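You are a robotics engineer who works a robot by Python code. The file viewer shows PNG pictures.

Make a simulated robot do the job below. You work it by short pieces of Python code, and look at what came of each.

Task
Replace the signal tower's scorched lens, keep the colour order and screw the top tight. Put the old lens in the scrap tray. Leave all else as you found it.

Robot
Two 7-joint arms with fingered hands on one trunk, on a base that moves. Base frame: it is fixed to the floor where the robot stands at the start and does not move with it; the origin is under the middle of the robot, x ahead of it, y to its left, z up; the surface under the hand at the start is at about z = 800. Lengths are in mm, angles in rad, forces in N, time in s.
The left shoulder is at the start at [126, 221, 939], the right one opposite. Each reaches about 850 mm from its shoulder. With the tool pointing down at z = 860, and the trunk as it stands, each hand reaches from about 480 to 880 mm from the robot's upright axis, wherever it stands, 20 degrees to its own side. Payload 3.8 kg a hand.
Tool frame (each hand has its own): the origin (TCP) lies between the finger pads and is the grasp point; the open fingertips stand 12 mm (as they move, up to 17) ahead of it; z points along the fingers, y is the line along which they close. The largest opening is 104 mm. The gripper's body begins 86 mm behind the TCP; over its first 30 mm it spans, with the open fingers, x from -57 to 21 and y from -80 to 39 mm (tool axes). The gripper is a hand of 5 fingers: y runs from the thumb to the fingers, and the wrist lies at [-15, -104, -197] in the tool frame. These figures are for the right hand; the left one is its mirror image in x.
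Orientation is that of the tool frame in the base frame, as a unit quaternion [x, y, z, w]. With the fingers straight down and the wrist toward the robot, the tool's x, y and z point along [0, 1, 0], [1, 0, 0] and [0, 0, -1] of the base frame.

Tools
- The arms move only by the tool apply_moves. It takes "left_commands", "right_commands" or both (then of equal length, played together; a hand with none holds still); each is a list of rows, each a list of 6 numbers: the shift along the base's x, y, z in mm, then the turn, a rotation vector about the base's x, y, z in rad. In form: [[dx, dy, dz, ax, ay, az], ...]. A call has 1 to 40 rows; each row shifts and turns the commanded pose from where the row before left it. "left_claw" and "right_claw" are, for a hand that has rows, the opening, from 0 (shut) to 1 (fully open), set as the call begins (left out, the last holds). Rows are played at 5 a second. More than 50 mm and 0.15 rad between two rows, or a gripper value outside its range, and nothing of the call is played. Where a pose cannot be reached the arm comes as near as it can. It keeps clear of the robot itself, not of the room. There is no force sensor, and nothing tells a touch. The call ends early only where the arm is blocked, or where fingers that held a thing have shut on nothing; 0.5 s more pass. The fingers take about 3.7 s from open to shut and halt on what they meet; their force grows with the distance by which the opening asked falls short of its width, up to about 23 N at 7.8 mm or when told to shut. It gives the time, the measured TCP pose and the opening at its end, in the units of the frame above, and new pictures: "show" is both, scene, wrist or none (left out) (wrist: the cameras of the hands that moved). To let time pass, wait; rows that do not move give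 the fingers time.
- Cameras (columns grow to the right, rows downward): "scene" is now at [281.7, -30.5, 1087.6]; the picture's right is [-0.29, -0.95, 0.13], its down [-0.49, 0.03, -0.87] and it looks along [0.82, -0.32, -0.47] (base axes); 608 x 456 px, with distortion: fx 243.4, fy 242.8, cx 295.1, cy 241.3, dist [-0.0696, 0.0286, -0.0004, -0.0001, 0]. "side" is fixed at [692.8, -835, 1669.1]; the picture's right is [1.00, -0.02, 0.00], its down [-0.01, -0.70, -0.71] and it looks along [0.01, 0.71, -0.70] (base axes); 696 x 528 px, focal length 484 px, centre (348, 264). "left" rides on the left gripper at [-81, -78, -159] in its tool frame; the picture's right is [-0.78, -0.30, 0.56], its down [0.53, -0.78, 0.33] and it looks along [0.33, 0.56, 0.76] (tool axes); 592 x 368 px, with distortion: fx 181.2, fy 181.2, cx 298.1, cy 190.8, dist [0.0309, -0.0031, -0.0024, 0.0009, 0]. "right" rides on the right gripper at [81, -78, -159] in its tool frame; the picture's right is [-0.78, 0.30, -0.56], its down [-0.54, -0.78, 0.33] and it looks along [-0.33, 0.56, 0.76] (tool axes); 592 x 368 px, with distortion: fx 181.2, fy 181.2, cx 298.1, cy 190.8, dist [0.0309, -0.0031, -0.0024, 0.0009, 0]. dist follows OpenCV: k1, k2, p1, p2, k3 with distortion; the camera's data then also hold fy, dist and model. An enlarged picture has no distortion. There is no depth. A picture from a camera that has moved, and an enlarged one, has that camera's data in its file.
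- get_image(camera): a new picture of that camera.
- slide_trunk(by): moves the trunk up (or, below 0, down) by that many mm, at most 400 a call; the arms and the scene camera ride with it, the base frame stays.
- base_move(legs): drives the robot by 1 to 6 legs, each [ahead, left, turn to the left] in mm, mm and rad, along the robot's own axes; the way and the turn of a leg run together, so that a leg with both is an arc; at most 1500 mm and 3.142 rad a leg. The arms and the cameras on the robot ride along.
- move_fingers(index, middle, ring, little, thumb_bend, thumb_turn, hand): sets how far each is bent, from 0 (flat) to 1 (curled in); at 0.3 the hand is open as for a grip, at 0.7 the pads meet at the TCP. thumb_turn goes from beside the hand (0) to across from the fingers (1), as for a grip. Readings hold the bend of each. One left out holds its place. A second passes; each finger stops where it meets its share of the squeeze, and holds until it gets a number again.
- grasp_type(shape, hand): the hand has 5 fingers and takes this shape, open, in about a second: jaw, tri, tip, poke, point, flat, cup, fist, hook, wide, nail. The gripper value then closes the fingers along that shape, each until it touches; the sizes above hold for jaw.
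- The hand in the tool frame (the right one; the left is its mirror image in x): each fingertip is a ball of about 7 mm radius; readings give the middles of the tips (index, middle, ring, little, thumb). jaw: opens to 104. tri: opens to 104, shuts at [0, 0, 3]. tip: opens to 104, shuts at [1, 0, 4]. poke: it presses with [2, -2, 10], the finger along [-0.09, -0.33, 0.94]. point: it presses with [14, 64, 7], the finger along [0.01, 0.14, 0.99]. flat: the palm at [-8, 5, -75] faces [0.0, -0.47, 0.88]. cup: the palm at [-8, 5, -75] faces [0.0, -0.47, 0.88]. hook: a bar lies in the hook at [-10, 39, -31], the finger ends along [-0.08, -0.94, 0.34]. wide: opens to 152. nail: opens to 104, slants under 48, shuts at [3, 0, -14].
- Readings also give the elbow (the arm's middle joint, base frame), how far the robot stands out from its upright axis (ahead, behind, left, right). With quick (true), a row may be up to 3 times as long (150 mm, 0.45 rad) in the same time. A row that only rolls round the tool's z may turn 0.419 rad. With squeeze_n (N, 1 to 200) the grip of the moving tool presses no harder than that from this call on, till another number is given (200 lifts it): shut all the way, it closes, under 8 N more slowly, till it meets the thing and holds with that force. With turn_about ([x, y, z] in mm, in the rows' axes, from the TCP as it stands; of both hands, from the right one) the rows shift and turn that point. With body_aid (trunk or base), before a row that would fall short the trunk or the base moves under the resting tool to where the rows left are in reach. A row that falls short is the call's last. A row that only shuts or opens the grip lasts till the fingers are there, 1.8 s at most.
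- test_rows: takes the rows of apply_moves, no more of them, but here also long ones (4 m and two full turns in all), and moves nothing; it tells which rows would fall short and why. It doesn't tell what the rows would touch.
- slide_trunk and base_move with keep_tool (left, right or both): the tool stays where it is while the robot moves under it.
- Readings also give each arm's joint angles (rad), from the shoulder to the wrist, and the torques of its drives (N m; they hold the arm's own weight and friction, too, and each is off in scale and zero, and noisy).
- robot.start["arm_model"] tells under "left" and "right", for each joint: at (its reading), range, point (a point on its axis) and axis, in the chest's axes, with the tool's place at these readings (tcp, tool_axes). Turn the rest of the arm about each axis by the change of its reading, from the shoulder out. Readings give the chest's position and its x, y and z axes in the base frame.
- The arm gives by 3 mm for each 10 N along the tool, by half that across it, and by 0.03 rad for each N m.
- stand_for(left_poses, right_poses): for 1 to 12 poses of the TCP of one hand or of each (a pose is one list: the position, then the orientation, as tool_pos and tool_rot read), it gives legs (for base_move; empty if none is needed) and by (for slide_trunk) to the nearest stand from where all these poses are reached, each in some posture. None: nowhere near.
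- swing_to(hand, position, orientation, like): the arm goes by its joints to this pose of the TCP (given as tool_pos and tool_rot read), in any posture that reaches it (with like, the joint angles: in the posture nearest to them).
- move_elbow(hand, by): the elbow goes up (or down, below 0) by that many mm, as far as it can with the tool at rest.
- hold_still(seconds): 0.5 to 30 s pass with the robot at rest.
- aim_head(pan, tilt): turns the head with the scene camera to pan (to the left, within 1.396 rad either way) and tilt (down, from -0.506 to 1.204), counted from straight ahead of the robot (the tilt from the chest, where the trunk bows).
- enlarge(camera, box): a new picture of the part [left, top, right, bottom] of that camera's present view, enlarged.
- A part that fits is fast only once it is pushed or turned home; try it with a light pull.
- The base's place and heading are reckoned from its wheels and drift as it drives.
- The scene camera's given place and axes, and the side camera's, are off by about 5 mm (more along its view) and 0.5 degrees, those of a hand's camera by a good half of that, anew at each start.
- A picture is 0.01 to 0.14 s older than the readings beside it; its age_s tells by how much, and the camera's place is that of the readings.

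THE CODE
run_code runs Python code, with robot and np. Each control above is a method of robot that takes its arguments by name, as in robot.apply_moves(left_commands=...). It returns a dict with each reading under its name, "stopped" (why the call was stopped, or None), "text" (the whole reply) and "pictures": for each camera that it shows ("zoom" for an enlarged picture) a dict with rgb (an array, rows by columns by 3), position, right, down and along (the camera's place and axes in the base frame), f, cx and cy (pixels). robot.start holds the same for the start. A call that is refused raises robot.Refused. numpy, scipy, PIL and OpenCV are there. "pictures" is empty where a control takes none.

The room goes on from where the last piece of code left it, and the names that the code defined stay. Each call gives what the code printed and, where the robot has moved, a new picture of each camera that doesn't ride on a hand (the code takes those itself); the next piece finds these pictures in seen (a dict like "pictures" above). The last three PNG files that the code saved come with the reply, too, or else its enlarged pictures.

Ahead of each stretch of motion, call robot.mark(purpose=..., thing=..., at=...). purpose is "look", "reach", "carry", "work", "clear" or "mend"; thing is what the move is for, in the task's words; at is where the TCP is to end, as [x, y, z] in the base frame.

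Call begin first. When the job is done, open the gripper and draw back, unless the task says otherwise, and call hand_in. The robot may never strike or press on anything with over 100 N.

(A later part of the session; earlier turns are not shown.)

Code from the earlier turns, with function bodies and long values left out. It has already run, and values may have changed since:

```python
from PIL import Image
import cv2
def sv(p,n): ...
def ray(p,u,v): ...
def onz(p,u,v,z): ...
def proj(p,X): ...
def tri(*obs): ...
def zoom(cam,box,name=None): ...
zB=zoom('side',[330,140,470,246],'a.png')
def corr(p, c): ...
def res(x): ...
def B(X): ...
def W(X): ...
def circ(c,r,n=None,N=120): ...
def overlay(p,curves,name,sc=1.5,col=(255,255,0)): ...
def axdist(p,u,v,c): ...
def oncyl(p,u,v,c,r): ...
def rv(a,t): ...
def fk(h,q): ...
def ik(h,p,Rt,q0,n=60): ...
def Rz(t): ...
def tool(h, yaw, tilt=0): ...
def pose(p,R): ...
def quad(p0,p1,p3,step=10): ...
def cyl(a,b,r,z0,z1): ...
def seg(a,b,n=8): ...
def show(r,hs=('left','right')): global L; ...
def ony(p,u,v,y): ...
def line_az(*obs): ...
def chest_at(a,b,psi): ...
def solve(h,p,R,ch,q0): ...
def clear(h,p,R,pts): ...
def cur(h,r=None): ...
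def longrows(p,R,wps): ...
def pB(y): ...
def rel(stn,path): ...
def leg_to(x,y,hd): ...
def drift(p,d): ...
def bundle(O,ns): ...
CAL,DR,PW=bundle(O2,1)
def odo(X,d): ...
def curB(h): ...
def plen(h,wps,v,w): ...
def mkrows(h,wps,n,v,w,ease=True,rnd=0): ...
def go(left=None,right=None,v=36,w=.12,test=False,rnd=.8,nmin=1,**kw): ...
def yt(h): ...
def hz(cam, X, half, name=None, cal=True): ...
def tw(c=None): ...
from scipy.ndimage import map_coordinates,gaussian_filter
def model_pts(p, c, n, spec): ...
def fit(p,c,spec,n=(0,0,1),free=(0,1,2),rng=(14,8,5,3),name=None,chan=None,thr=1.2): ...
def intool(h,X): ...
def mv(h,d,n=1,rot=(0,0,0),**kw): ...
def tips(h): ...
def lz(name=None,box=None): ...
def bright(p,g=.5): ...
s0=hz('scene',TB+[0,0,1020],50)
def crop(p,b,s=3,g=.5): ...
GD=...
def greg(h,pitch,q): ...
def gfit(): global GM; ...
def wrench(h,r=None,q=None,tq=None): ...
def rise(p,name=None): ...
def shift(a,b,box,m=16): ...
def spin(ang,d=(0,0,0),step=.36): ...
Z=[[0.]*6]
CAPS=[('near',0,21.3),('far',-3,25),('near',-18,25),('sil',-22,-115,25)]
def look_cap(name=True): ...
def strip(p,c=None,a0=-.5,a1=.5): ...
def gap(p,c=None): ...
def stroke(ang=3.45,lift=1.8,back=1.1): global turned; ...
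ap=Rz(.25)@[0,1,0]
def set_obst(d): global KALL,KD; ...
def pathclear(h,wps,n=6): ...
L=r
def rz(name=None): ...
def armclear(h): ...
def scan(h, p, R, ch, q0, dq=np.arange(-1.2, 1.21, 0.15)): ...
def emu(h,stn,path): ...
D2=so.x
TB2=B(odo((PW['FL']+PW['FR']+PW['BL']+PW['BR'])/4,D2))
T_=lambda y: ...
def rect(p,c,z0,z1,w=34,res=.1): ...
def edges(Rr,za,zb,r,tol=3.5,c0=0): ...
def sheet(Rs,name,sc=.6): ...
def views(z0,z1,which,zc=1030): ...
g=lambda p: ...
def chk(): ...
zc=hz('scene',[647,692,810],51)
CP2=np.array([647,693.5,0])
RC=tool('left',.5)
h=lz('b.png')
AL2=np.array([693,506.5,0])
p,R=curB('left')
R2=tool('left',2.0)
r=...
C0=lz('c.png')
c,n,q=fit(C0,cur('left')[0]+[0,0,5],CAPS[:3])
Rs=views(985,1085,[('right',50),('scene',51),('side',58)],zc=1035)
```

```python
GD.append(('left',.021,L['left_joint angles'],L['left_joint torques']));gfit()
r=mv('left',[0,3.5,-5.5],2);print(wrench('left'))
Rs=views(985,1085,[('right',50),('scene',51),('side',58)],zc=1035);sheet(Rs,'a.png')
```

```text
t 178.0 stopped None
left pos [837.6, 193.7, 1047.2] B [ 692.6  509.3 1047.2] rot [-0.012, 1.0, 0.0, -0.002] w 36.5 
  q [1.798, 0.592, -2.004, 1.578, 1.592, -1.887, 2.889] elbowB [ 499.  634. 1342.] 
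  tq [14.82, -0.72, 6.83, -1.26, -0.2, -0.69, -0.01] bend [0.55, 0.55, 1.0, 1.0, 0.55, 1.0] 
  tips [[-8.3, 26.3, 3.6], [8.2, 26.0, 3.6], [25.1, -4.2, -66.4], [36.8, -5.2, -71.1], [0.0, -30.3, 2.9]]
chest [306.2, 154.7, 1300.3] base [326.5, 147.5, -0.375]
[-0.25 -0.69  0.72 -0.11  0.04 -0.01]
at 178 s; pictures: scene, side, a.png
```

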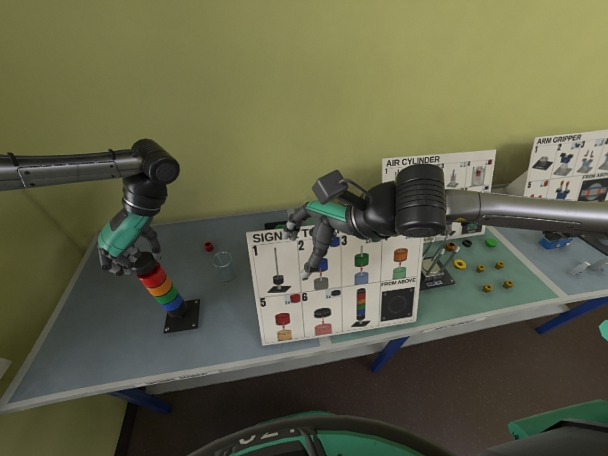

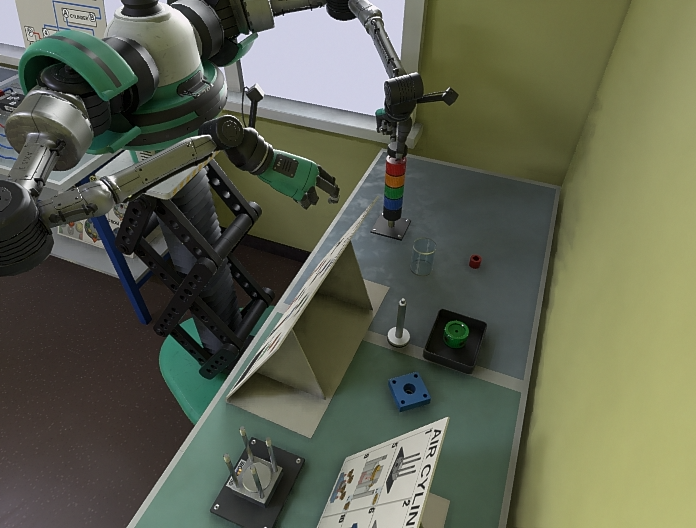

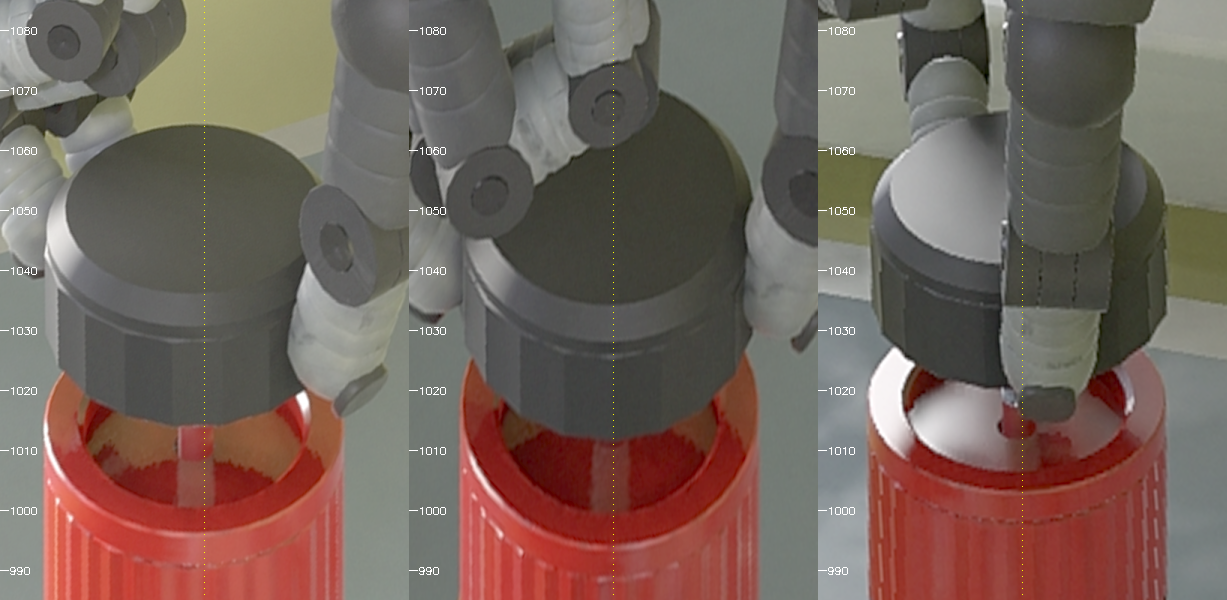

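```python
r=robot.apply_moves(left_commands=[[0,0,-2.4,0,0,0]]*6);show(r,['left']);print(wrench('left'))
Rs=views(985,1075,[('right',50),('scene',51),('side',58)],zc=1025);sheet(Rs,'a.png')
C1=lz('b.png');c,n,q=fit(C1,cur('left')[0]+[0,0,6],CAPS[:3]);print(intool('left',c),q,B(c))
STR=[];print('gap',gap(s0),gap(Rs[1]['p'],TB2))
```

```text
t 179.3 stopped None
left pos [837.5, 193.9, 1035.5] B [ 692.4  509.5 1035.5] rot [-0.011, 1.0, 0.0, -0.001] w 36.4 
  q [1.812, 0.567, -2.068, 1.564, 1.613, -1.829, 2.887] elbowB [ 506.  628. 1345.] 
  tq [13.27, 0.75, 5.34, -1.59, -0.46, -0.42, 0.11] bend [0.56, 0.55, 1.0, 1.0, 0.58, 1.0] 
  tips [[-9.0, 25.1, 4.0], [8.2, 26.0, 3.6], [25.1, -4.2, -66.4], [36.8, -5.2, -71.1], [1.3, -31.3, 2.8]]
chest [304.8, 154.3, 1301.3] base [326.5, 147.4, -0.375]
[-1.37  1.79  4.83  0.15 -0.09 -0.01]
[-0.683 -1.294 -3.441] (0.5, 64, 78) [ 693.568  508.602 1038.94 ]
gap 32.6 36.5
at 179 s; pictures: scene, side, a.png, b.png, c.png
```

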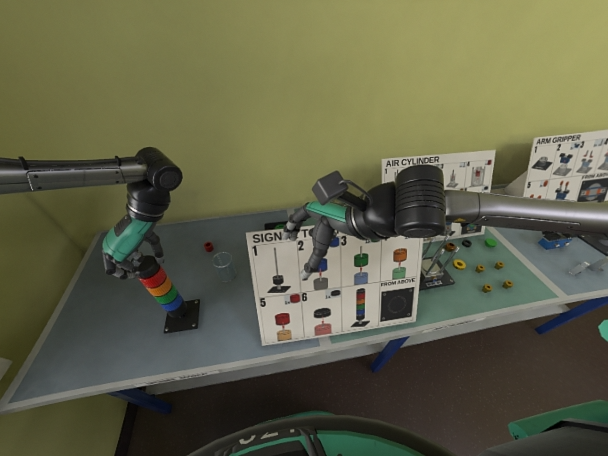

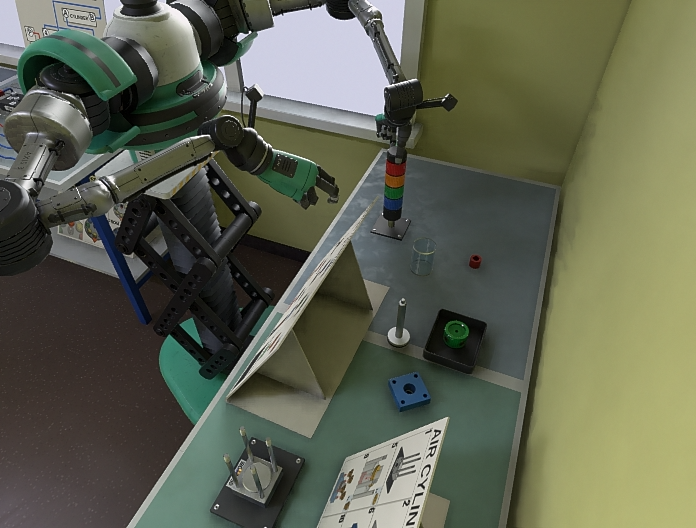

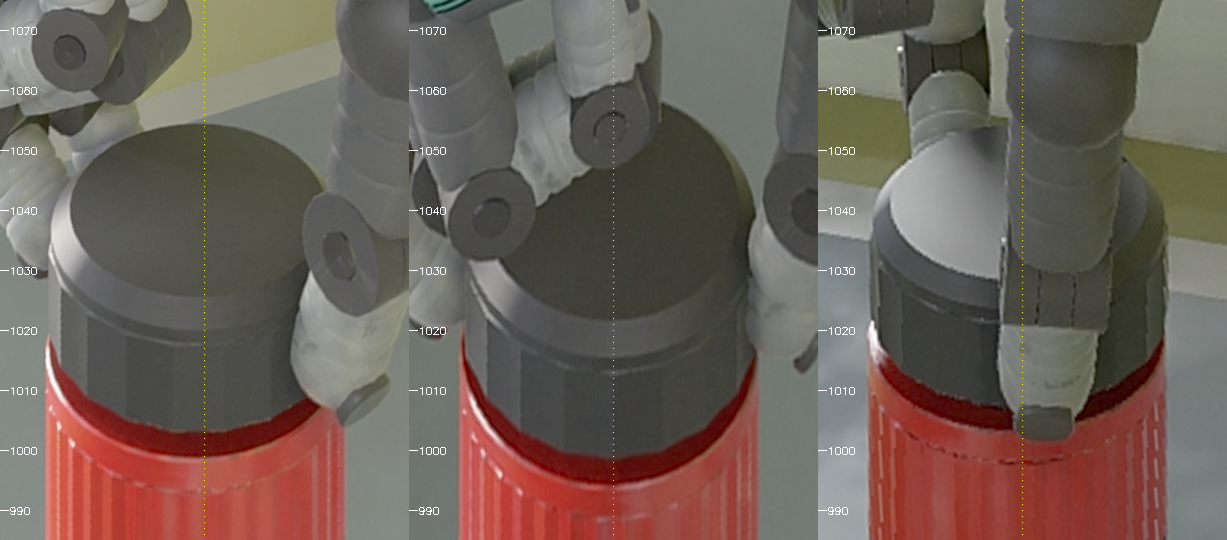

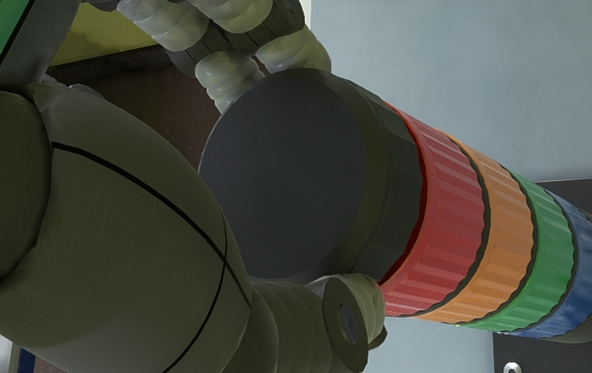

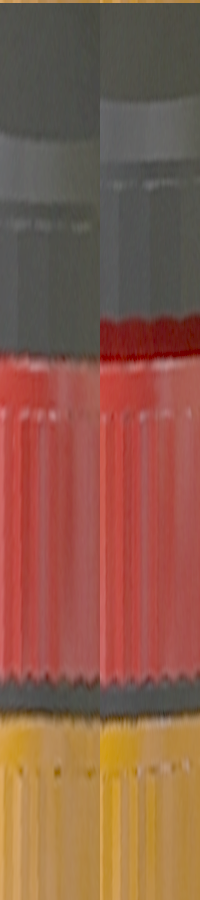

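```python
robot.mark(purpose='work',thing="screw the tower's top tight",at=list(W(AL2+[0,0,1030])))
off=cur('left')[1]@[.4,-1.7,0]
rows=spin(-4.2,[0,0,-.65],.28);a=0
for w in rows:
    d=-(Rz(a+w[5])@off-Rz(a)@off);a+=w[5];w[0]+=float(d[0]);w[1]+=float(d[1])
r=robot.apply_moves(left_commands=rows);show(r,['left']);print(wrench('left'),yt('left'));turned=4.2
Rs=views(985,1075,[('right',50),('scene',51),('side',58)],zc=1025);sheet(Rs,'a.png')
C1=lz('b.png');c,n,q=fit(C1,cur('left')[0]+[0,0,6],CAPS[:3]);print(intool('left',c),q,B(c))
print('gap',[gap(x['p'],TB2) for x in Rs])
```

```text
t 182.9 stopped None
left pos [835.9, 192.8, 1033.0] B [ 691.4  507.8 1033. ] rot [0.87, -0.493, 0.001, 0.001] w 36.3 
  q [1.658, 0.845, -1.874, 1.33, 2.313, -1.496, -1.864] elbowB [ 463.  691. 1303.] 
  tq [12.97, -0.55, 6.26, -0.25, 0.55, -0.3, -0.06] bend [0.56, 0.56, 1.0, 1.0, 0.55, 1.0] 
  tips [[-8.5, 24.3, 4.3], [7.4, 26.0, 2.9], [25.1, -4.2, -66.4], [36.8, -5.2, -71.1], [1.3, -31.3, 2.8]]
chest [306.6, 153.4, 1299.6] base [326.5, 147.5, -0.375]
[-0.51  0.73  3.84 -0.08  0.01  0.08] (array([ 691.4,  507.8, 1033. ]), np.float64(-2.195), array([-0.001,  0.003, -0.   ]))
[-1.117 -2.472 -9.672] (0.39, 43, 78) [ 691.89   510.529 1042.667]
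gap [np.float64(30.5), np.float64(28.9), np.float64(35.3)]
at 183 s; pictures: scene, side, a.png, b.png, c.png
```

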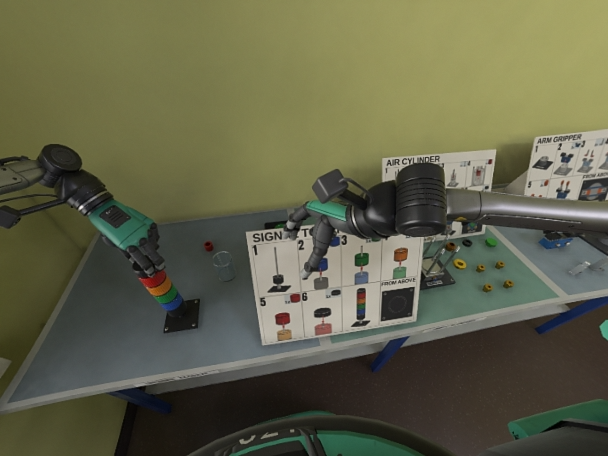

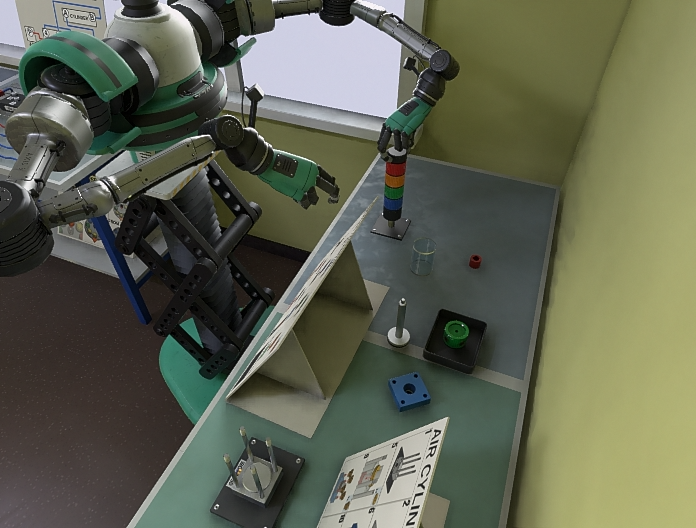

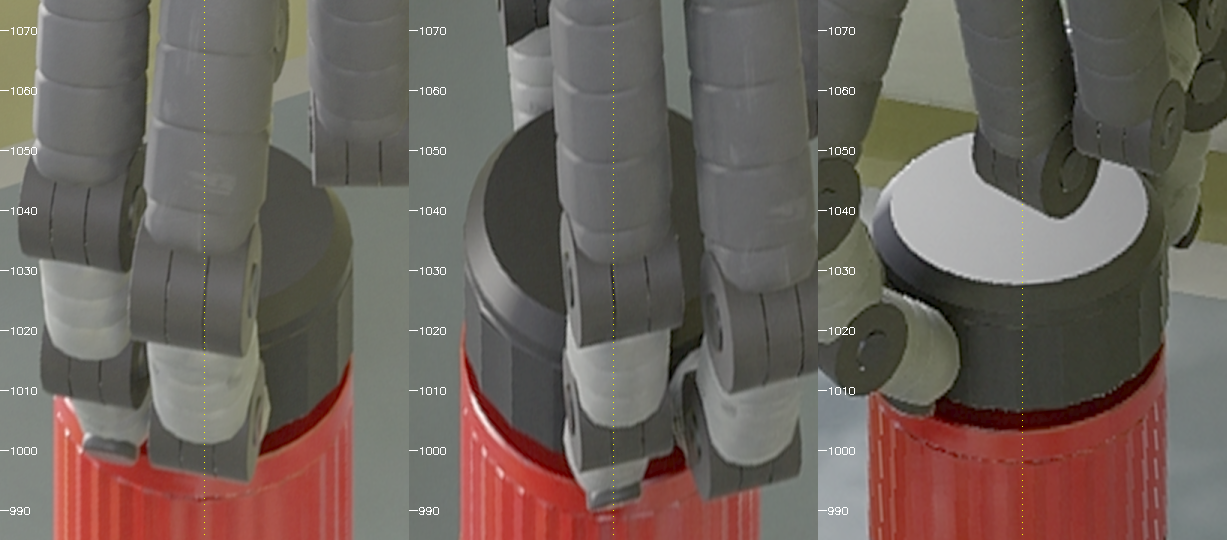

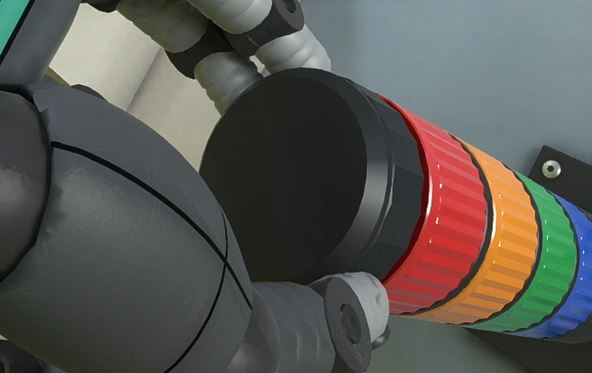

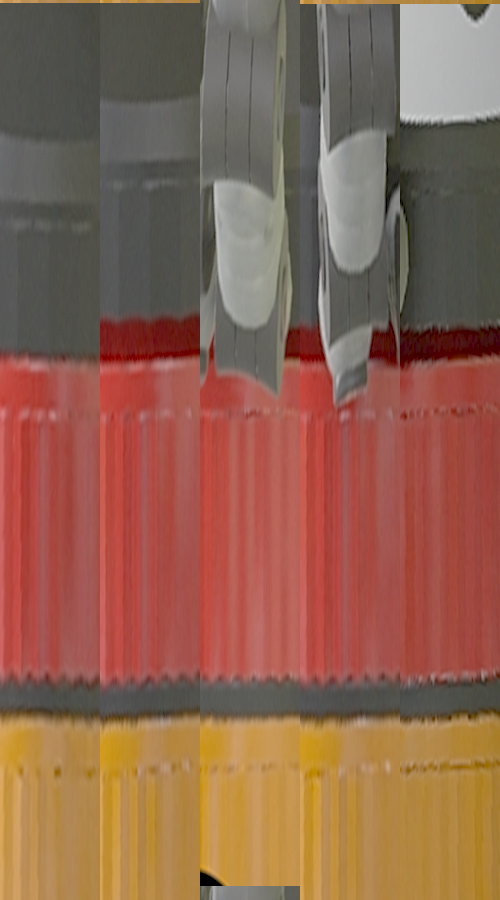

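```python
def sidepic(): return drift(hz('side',B(PW['top'])*[1,1,0]+[0,0,1025],58),-D2)
def screw(back,ang,d=(0,0,0),step=.3):
    global turned
    r=robot.apply_moves(left_commands=Z+spin(back,d,.38),left_claw=.62);assert r['stopped'] is None,r['text']
    gs=gap(hz('scene',TB2+[0,0,1025],51),TB2);STR.pop()
    r=robot.apply_moves(left_commands=Z+spin(-ang,[0,0,-ang/6.283],step),left_claw=0);show(r,['left']);turned+=ang
    lz('b.png');g_=gap(sidepic(),TB2);print('scene gap before',gs,'turned',round(turned/6.283,2),'side gap',g_,'wrench',wrench('left'));return g_
STR=[STR[0],STR[-1]]
o=B(cur('left')[1]@[.4,-1.7,0])
g0=35.3
g1=screw(4.05,4.2,o+[0,0,1.5])
if g0-g1>.35:
    g0=g1;g1=screw(4.2,4.2)
```

```text
t 192.0 stopped None
left pos [837.5, 192.0, 1031.9] B [ 693.2  507.7 1031.9] rot [0.829, -0.559, 0.004, 0.0] w 37.8 
  q [1.635, 0.789, -1.852, 1.271, 2.278, -1.585, -1.99] elbowB [ 473.  681. 1301.] 
  tq [17.02, -0.46, 7.89, -1.87, 0.24, 0.38, -0.1] bend [0.54, 0.54, 1.0, 1.0, 0.55, 1.0] 
  tips [[-9.3, 26.9, 3.9], [9.2, 26.8, 4.0], [25.3, -4.8, -65.9], [37.3, -5.1, -71.2], [0.6, -29.6, 3.4]]
chest [305.8, 154.8, 1301.7] base [326.5, 147.5, -0.375]
scene gap before 35.8 turned 1.34 side gap 34.5 wrench [ 3.25 -3.97 -0.27 -0.01 -0.2   0.09]
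t 201.8 stopped None
left pos [836.6, 192.0, 1032.9] B [ 692.3  507.4 1032.9] rot [0.83, -0.558, 0.004, 0.004] w 36.7 
  q [1.63, 0.789, -1.843, 1.262, 2.281, -1.59, -1.99] elbowB [ 474.  679. 1301.] 
  tq [17.74, 0.8, 8.75, -2.36, 0.09, 0.17, -0.12] bend [0.54, 0.55, 1.0, 1.0, 0.55, 1.0] 
  tips [[-10.3, 26.5, 4.2], [8.5, 26.1, 3.9], [24.6, -5.1, -66.2], [36.9, -5.5, -69.8], [0.3, -28.8, 3.0]]
chest [306.3, 154.2, 1300.7] base [326.5, 147.5, -0.375]
scene gap before 35.1 turned 2.01 side gap 33.9 wrench [ 1.66 -5.41 -2.66 -0.01 -0.04  0.07]
at 202 s; pictures: scene, side, b.png, c.png
```

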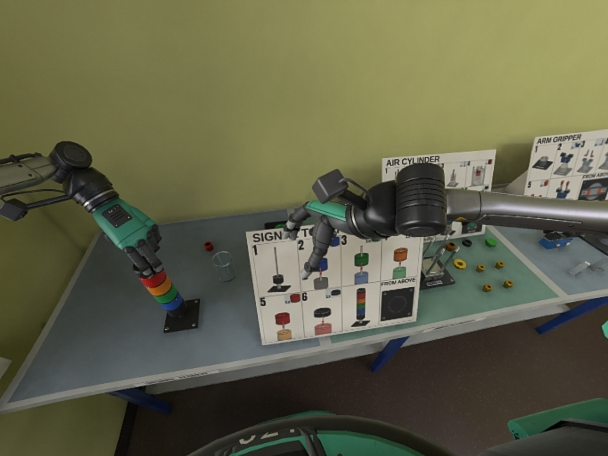

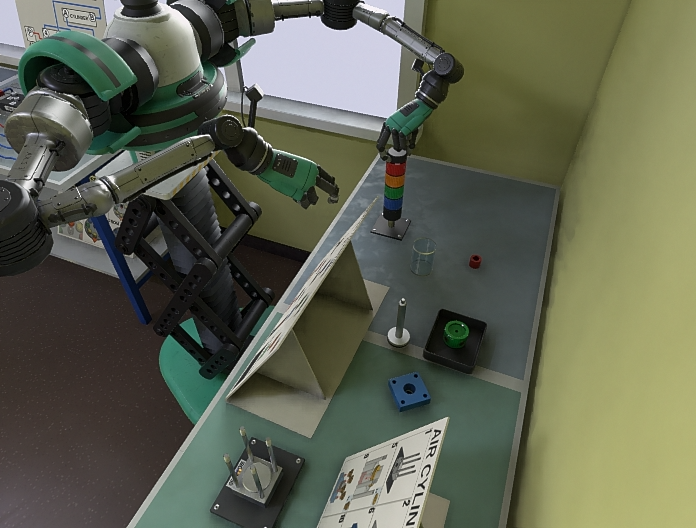

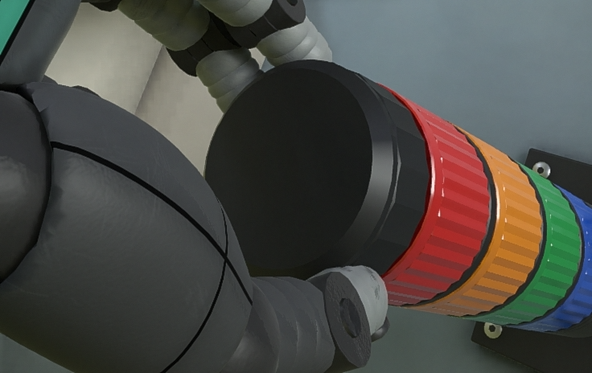

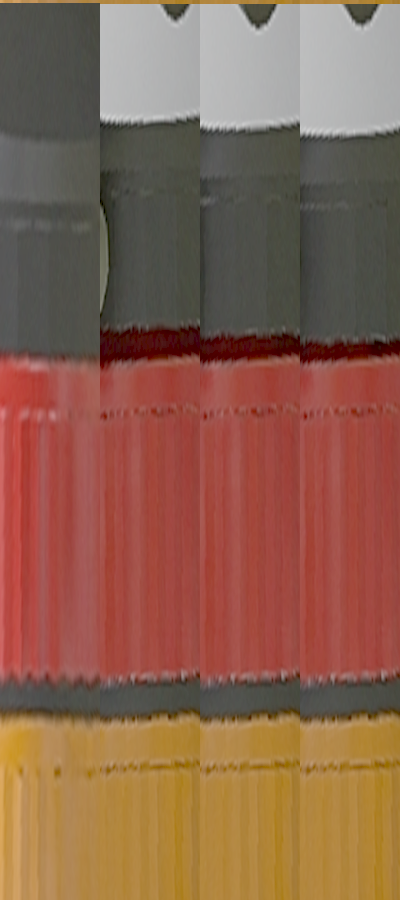

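```python
g0=g1;g1=screw(4.2,4.2,[-.7,-.3,-.4])
if g0-g1>.35:
    g0=g1;g1=screw(4.2,4.2)
zB0=drift(corr(zB,CAL['side']),-D2);print('side gap at the start',gap(zB0,TB2))
```

```text
t 211.1 stopped None
left pos [837.1, 193.0, 1032.0] B [ 692.4  508.5 1032. ] rot [0.83, -0.558, 0.002, 0.004] w 38.1 
  q [1.651, 0.792, -1.869, 1.274, 2.295, -1.581, -1.991] elbowB [ 474.  682. 1305.] 
  tq [14.48, -0.46, 6.96, -0.62, 0.7, -0.59, 0.03] bend [0.55, 0.55, 1.0, 1.0, 0.57, 1.0] 
  tips [[-9.1, 26.5, 4.1], [9.9, 26.9, 4.4], [25.0, -4.0, -64.7], [37.6, -5.6, -70.3], [1.2, -29.7, 2.7]]
chest [306.9, 154.9, 1298.5] base [326.5, 147.5, -0.375]
scene gap before 34.5 turned 2.67 side gap 33.2 wrench [-0.45  0.25  0.93 -0.13 -0.12  0.08]
t 220.5 stopped None
left pos [837.1, 191.2, 1032.6] B [ 693.1  506.9 1032.6] rot [0.829, -0.559, 0.003, 0.003] w 39.0 
  q [1.642, 0.787, -1.859, 1.267, 2.288, -1.585, -1.991] elbowB [ 469.  683. 1303.] 
  tq [16.82, 0.35, 7.88, -1.21, 0.7, -0.95, 0.14] bend [0.54, 0.55, 1.0, 1.0, 0.55, 1.0] 
  tips [[-9.2, 27.0, 3.4], [8.7, 27.3, 4.4], [25.0, -3.9, -64.5], [36.9, -6.3, -69.5], [0.3, -30.1, 2.9]]
chest [307.5, 151.9, 1299.8] base [326.4, 147.5, -0.375]
scene gap before 33.8 turned 3.34 side gap 32.6 wrench [-1.55 -1.22 -3.73 -0.08 -0.16  0.06]
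side gap at the start 32.7
at 221 s; pictures: scene, side, b.png, c.png
```

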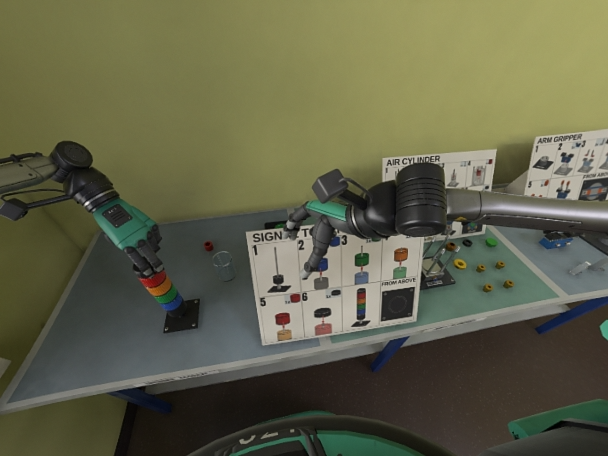

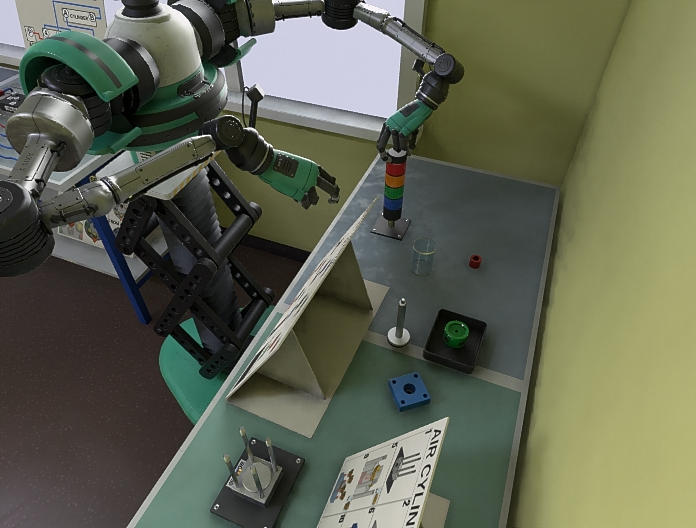

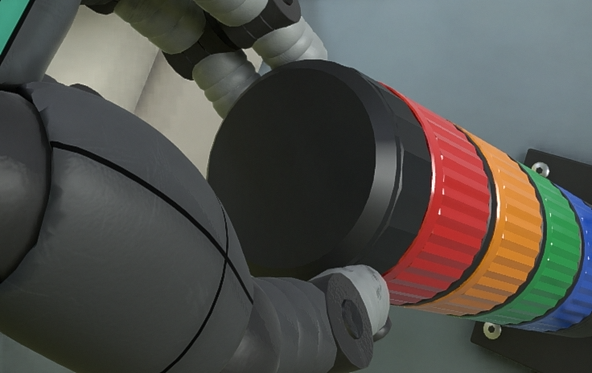

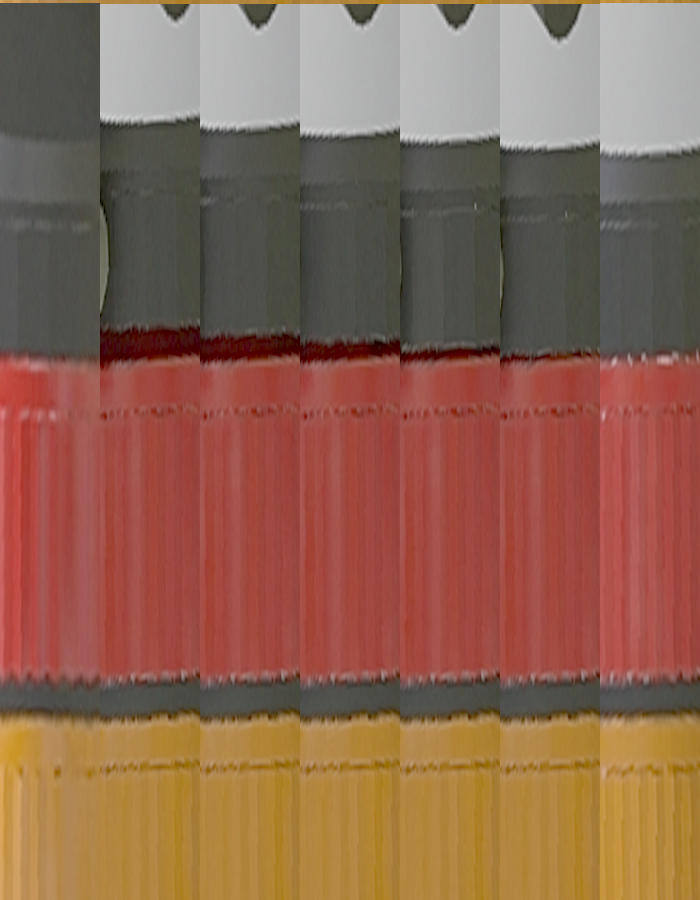

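```python
STR=STR[-1:]
g1=screw(4.35,3.6,[0,0,-1.5])
print(robot.test_rows(left_commands=[[0,0,0,0,0,-.1]]*16)['text'][:200])
def facets(p,c):
    # the cap's side unrolled by azimuth in the room
    c=W(np.array([c[0],c[1],0.]));d=p['position']-c;a=np.arctan2(d[1],d[0])+np.radians(np.arange(-75,75,.2));hs=np.arange(1040,1006,-.3)
    X=np.stack([np.broadcast_to(c[0]+25*np.cos(a),(len(hs),len(a))),np.broadcast_to(c[1]+25*np.sin(a),(len(hs),len(a))),np.broadcast_to(hs[:,None],(len(hs),len(a)))],-1)
    uv=proj(p,X.reshape(-1,3)).reshape(len(hs),len(a),2).astype(np.float32)
    im=cv2.remap(p['rgb'],uv[...,0],uv[...,1],cv2.INTER_CUBIC).astype(float)
    return np.clip((gaussian_filter(im,(2,1,0))-10)*6,0,255).astype(np.uint8)
FS=[];HP_=[]
def obs():
    FS.append(np.hstack([facets(hz('scene',TB2+[0,0,1025],51),TB2),facets(sidepic(),TB2)]));Image.fromarray(np.vstack(FS)).save('a.png')
    h=lz();HP_.append(cv2.resize(np.clip(h['rgb'][40:340,290:460].astype(float)*3,0,255).astype(np.uint8),None,fx=1.6,fy=1.6));Image.fromarray(np.hstack(HP_[-6:])).save('b.png')
    print('yaw',yt('left')[1],'wrench',wrench('left'),'gap',gap(sidepic(),TB2))
obs()
for i in range(2):
    r=robot.apply_moves(left_commands=[[0,0,0,0,0,-.13]]*2);show(r,['left']);turned+=.26;obs()
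```

```text
t 230.3 stopped None
left pos [838.0, 192.0, 1032.2] B [ 693.6  507.9 1032.2] rot [0.976, -0.216, 0.001, 0.001] w 38.5 
  q [1.67, 1.061, -1.873, 1.576, 2.257, -1.114, -1.354] elbowB [ 412.  730. 1304.] 
  tq [14.04, 0.89, 8.83, -1.21, 0.41, 0.37, -0.08] bend [0.55, 0.55, 1.0, 1.0, 0.55, 1.0] 
  tips [[-9.2, 27.3, 3.8], [8.2, 26.6, 4.0], [24.8, -3.4, -65.9], [37.7, -6.0, -70.7], [0.0, -30.3, 2.8]]
chest [305.5, 153.1, 1300.4] base [326.5, 147.4, -0.375]
scene gap before 33.0 turned 3.92 side gap 29.1 wrench [ 0.4  -2.67 -1.46 -0.14  0.21 -0.08]
every row is in reach
left fingertips at the last pose, as now bent (base frame): [[817.0, 212.0, 1028.0], [809.0, 196.0, 1028.0], [829.0, 168.0, 1098.0], [826.0, 157.0, 1103.0], [864.0, 179.0, 1029.0
yaw -1.6 wrench [ 0.4  -2.67 -1.46 -0.14  0.21 -0.08] gap 29.1
t 231.2 stopped None
left pos [836.7, 192.4, 1030.9] B [ 692.3  507.8 1030.9] rot [0.941, -0.339, 0.002, 0.003] w 36.2 
  q [1.632, 0.976, -1.827, 1.464, 2.288, -1.293, -1.583] elbowB [ 433.  716. 1300.] 
  tq [15.95, 0.38, 8.63, -0.82, 0.81, -0.5, 0.14] bend [0.54, 0.54, 1.0, 1.0, 0.55, 1.0] 
  tips [[-9.2, 27.3, 3.8], [9.4, 26.8, 4.9], [24.2, -3.6, -64.8], [37.7, -6.0, -70.7], [0.8, -30.8, 2.9]]
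chest [307.0, 154.0, 1299.6] base [326.5, 147.5, -0.375]
yaw -1.856 wrench [-1.04 -1.9  -4.29  0.07 -0.18  0.05] gap 32.2
t 232.1 stopped None
left pos [837.8, 191.2, 1031.4] B [ 693.7  507.1 1031.4] rot [0.889, -0.459, 0.003, 0.002] w 37.0 
  q [1.63, 0.873, -1.836, 1.351, 2.297, -1.454, -1.801] elbowB [ 457.  696. 1300.] 
  tq [16.83, 0.36, 8.55, -1.08, 0.7, -0.57, 0.08] bend [0.55, 0.55, 1.0, 1.0, 0.55, 1.0] 
  tips [[-9.2, 27.3, 3.8], [10.2, 26.6, 4.0], [24.2, -3.6, -64.8], [37.7, -6.0, -70.7], [-0.4, -30.0, 3.5]]
chest [306.6, 154.2, 1300.1] base [326.5, 147.5, -0.375]
yaw -2.117 wrench [-0.63 -1.86 -4.2   0.06 -0.15  0.08] gap 32.3
at 232 s; pictures: scene, side, a.png, b.png, c.png
```

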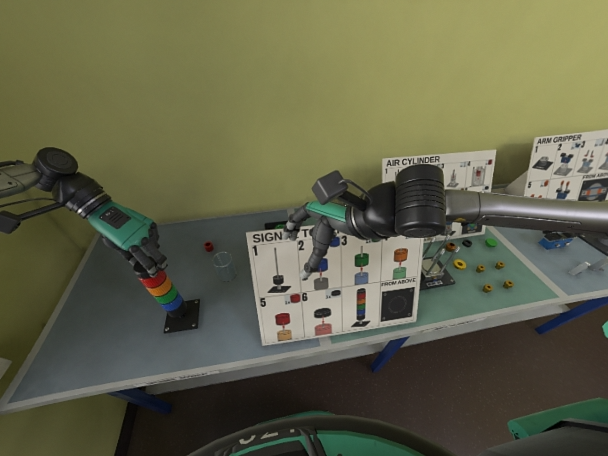

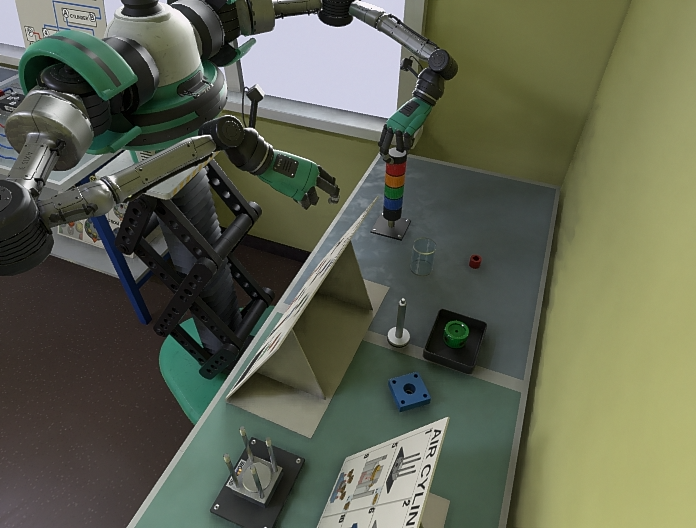

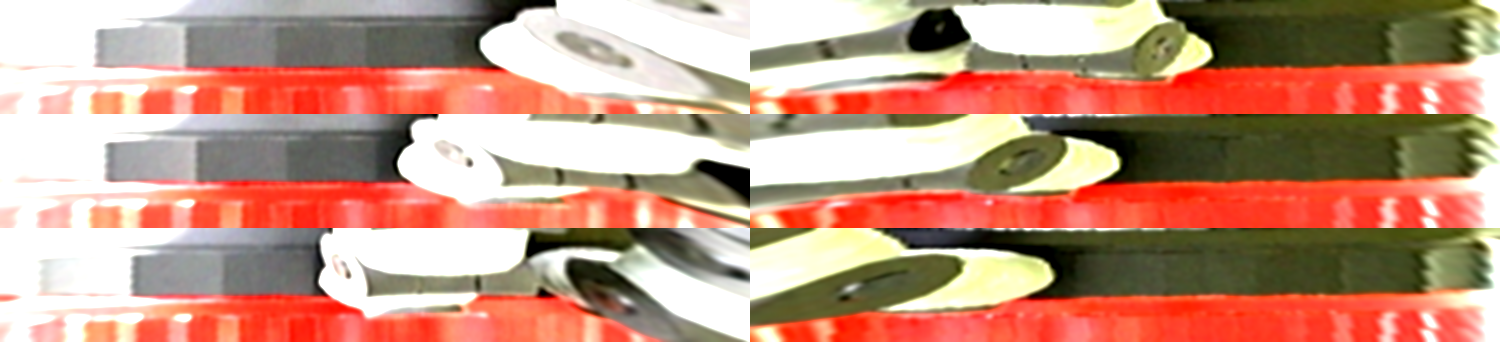

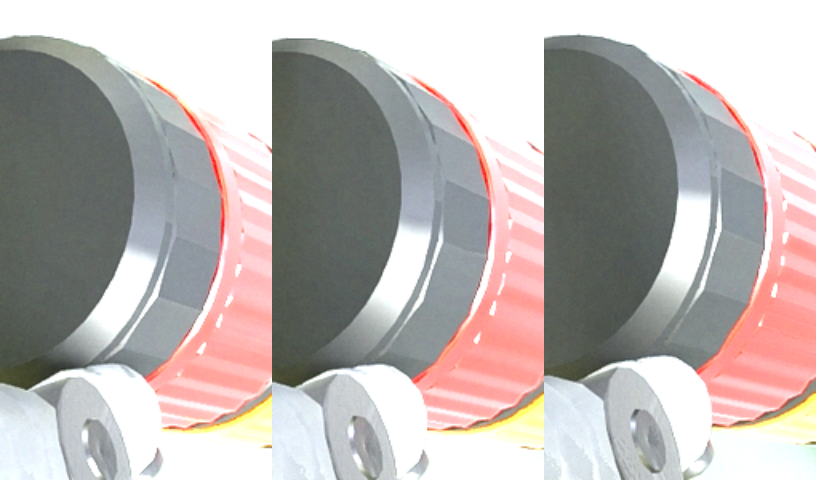

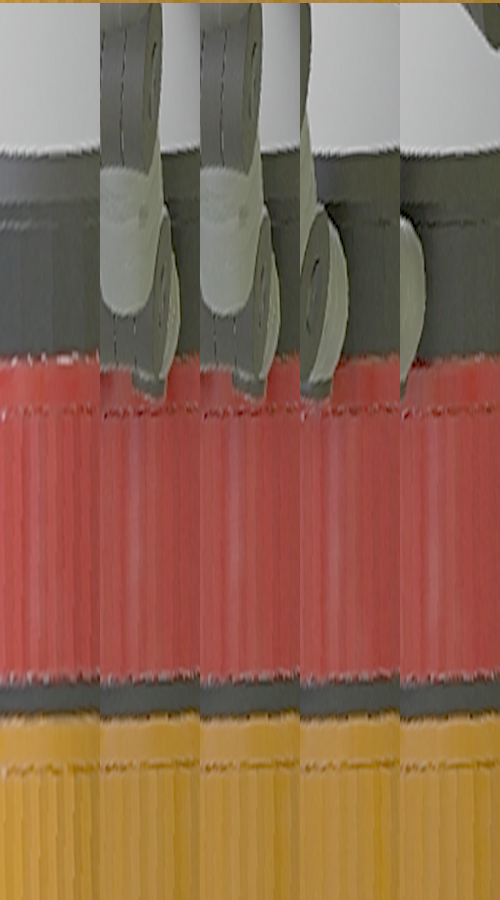

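```python
for i in range(2):
    r=robot.apply_moves(left_commands=[[0,0,0,0,0,-.08]]*2);show(r,['left']);turned+=.16;obs()
```

```text
t 233.0 stopped None
left pos [837.6, 191.7, 1031.2] B [ 693.4  507.5 1031.2] rot [0.849, -0.528, 0.0, 0.0] w 36.6 
  q [1.616, 0.813, -1.824, 1.288, 2.274, -1.557, -1.923] elbowB [ 470.  684. 1300.] 
  tq [16.07, 0.91, 7.7, -1.05, 0.54, -0.8, -0.02] bend [0.55, 0.55, 1.0, 1.0, 0.55, 1.0] 
  tips [[-9.2, 27.3, 3.8], [10.2, 26.6, 4.0], [24.2, -3.6, -64.8], [37.7, -6.0, -70.7], [0.9, -30.3, 3.0]]
chest [306.5, 154.1, 1300.1] base [326.5, 147.5, -0.375]
yaw -2.277 wrench [-1.96 -1.8  -2.31 -0.1   0.01  0.12] gap 32.3
t 233.8 stopped None
left pos [837.5, 192.1, 1030.3] B [ 693.1  507.8 1030.3] rot [0.805, -0.593, 0.0, 0.003] w 36.6 
  q [1.607, 0.763, -1.813, 1.239, 2.243, -1.644, -2.046] elbowB [ 478.  672. 1297.] 
  tq [17.72, 0.97, 8.3, -1.85, 0.2, -0.8, -0.05] bend [0.55, 0.55, 1.0, 1.0, 0.55, 1.0] 
  tips [[-9.2, 27.3, 3.8], [10.2, 26.6, 4.0], [24.2, -3.6, -64.8], [37.7, -6.0, -70.7], [-0.2, -28.0, 3.3]]
chest [306.3, 152.7, 1300.3] base [326.4, 147.5, -0.375]
yaw -2.434 wrench [-1.01 -4.19 -4.19 -0.13 -0.17  0.24] gap 32.3
at 234 s; pictures: scene, side, a.png, b.png, c.png
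```

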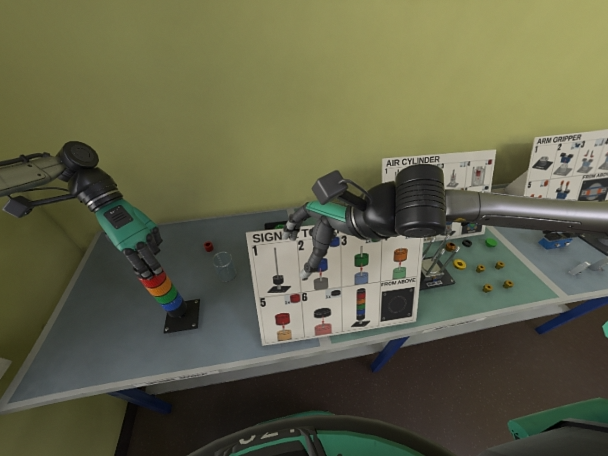

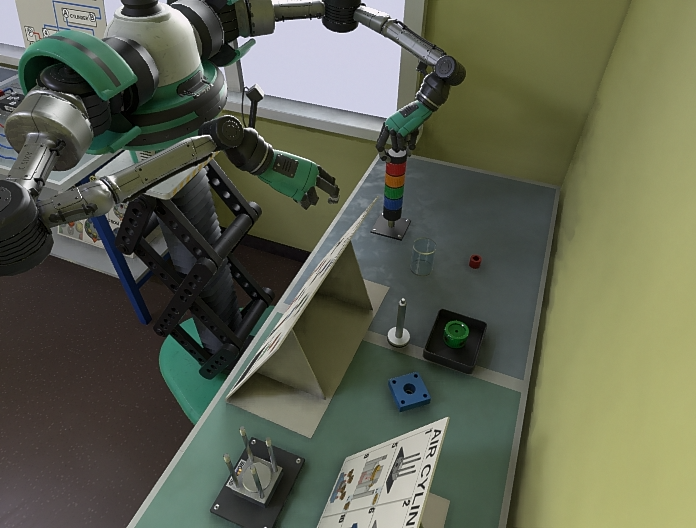

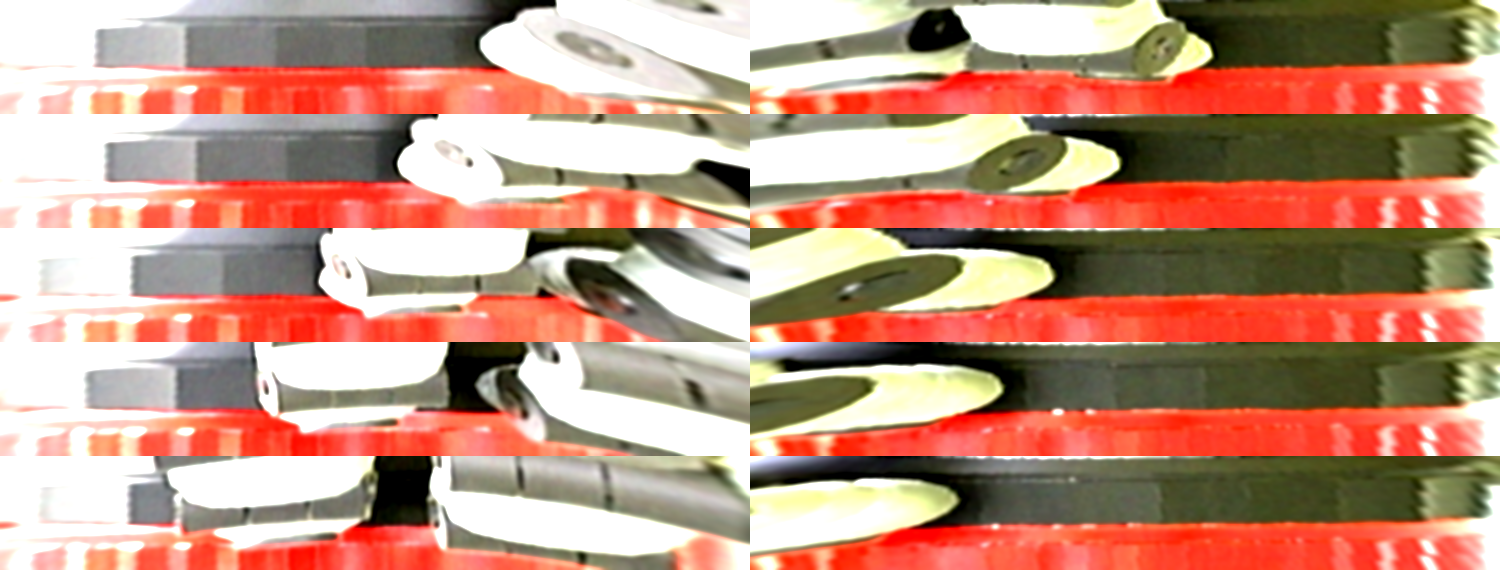

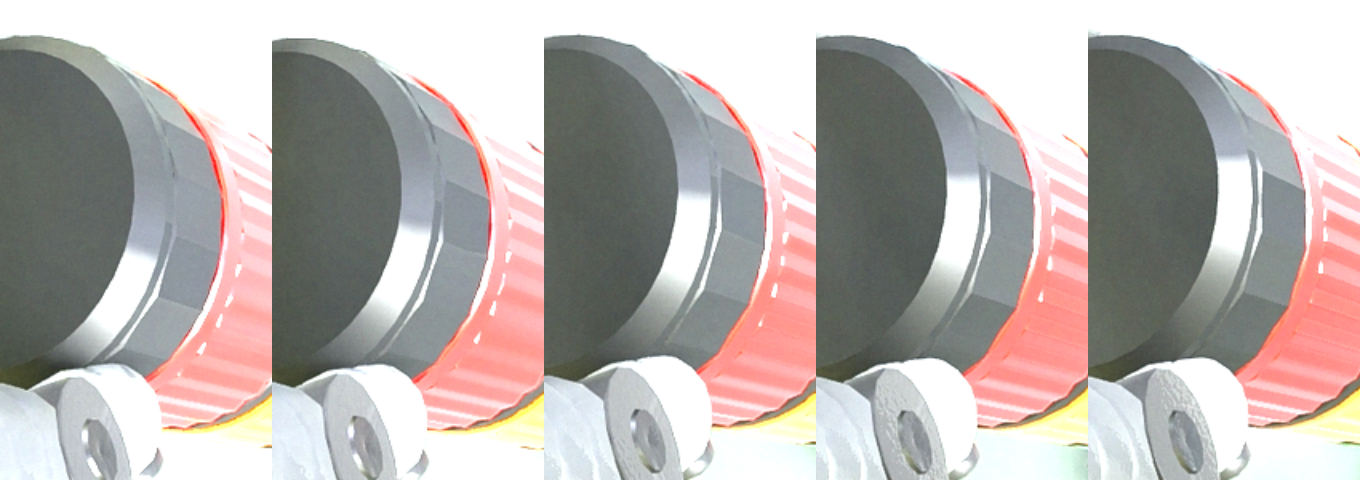

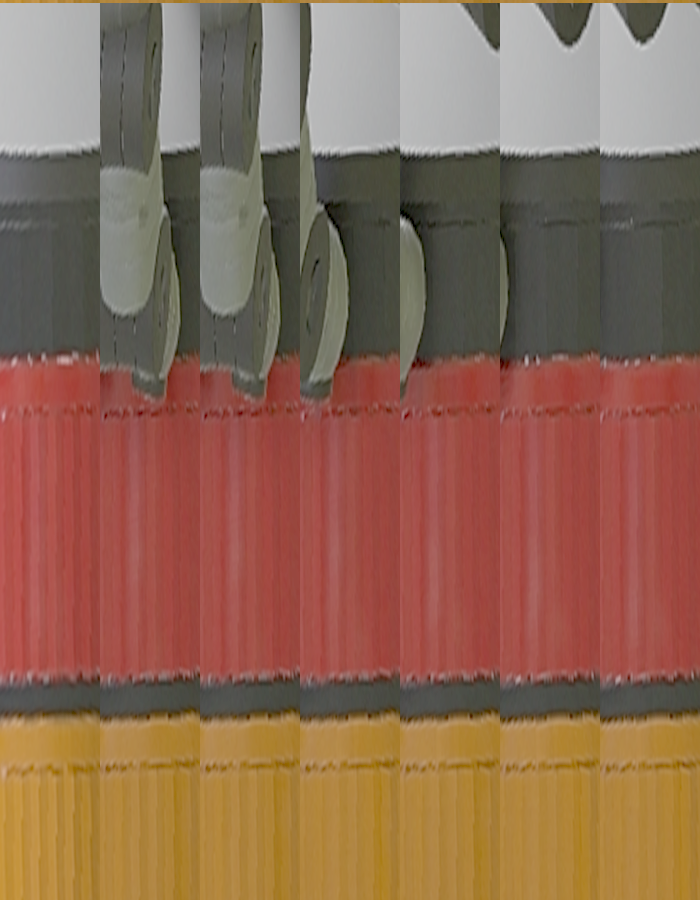

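```python
print(robot.test_rows(left_commands=[[0,0,0,0,0,-.1]]*14)['text'][:200])
for i in range(3):
    r=robot.apply_moves(left_commands=[[0,0,-.1,0,0,-.08]]*2);show(r,['left']);turned+=.16;obs()
```

```text
left hand would fall short: row 14 (row 14: joint 6, 7 at its end (1 is at the shoulder); short by 1.0 mm and 0.087 rad; another posture of the arm reaches the last pose; with body_aid the robot looks
t 234.6 stopped None
left pos [837.3, 192.2, 1030.3] B [ 692.9  507.9 1030.3] rot [0.753, -0.658, 0.001, 0.003] w 36.4 
  q [1.62, 0.714, -1.836, 1.206, 2.22, -1.716, -2.176] elbowB [ 487.  660. 1295.] 
  tq [17.61, 0.92, 7.84, -1.45, 0.33, -1.27, 0.01] bend [0.55, 0.55, 1.0, 1.0, 0.55, 1.0] 
  tips [[-9.2, 27.3, 3.8], [10.2, 26.6, 4.0], [24.2, -3.6, -64.8], [37.7, -6.0, -70.7], [-0.7, -30.2, 3.1]]
chest [306.2, 153.4, 1299.7] base [326.5, 147.4, -0.375]
yaw -2.6 wrench [-2.48 -1.96 -4.54 -0.11 -0.09  0.21] gap 32.3
t 235.4 stopped None
left pos [837.3, 192.0, 1030.1] B [ 693.   507.7 1030.1] rot [-0.701, 0.713, 0.0, -0.002] w 36.4 
  q [1.614, 0.668, -1.833, 1.178, 2.169, -1.784, -2.293] elbowB [ 491.  652. 1298.] 
  tq [17.34, 0.3, 7.39, -1.52, 0.09, -0.89, -0.1] bend [0.55, 0.55, 1.0, 1.0, 0.55, 1.0] 
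  tips [[-9.2, 27.3, 3.8], [10.2, 26.6, 4.0], [24.2, -3.6, -64.8], [37.7, -6.0, -70.7], [-0.7, -30.2, 3.1]]
chest [305.6, 153.0, 1301.6] base [326.5, 147.5, -0.375]
yaw -2.752 wrench [-1.12 -2.93 -2.29 -0.17 -0.14  0.28] gap 32.4
t 236.3 stopped None
left pos [837.1, 191.9, 1030.0] B [ 692.8  507.5 1030. ] rot [-0.64, 0.769, 0.0, 0.0] w 36.5 
  q [1.642, 0.627, -1.878, 1.173, 2.14, -1.826, -2.424] elbowB [ 503.  642. 1301.] 
  tq [17.21, 0.76, 6.95, -1.96, -0.12, -1.07, -0.08] bend [0.55, 0.55, 1.0, 1.0, 0.55, 1.0] 
  tips [[-9.2, 27.3, 3.8], [8.1, 27.2, 3.9], [24.2, -3.6, -64.8], [37.7, -6.0, -70.7], [-0.7, -30.2, 3.1]]
chest [306.9, 152.7, 1298.7] base [326.5, 147.4, -0.375]
yaw -2.917 wrench [-2.64 -2.7  -2.   -0.22 -0.01  0.22] gap 32.3
at 236 s; pictures: scene, side, a.png, b.png, c.png
```

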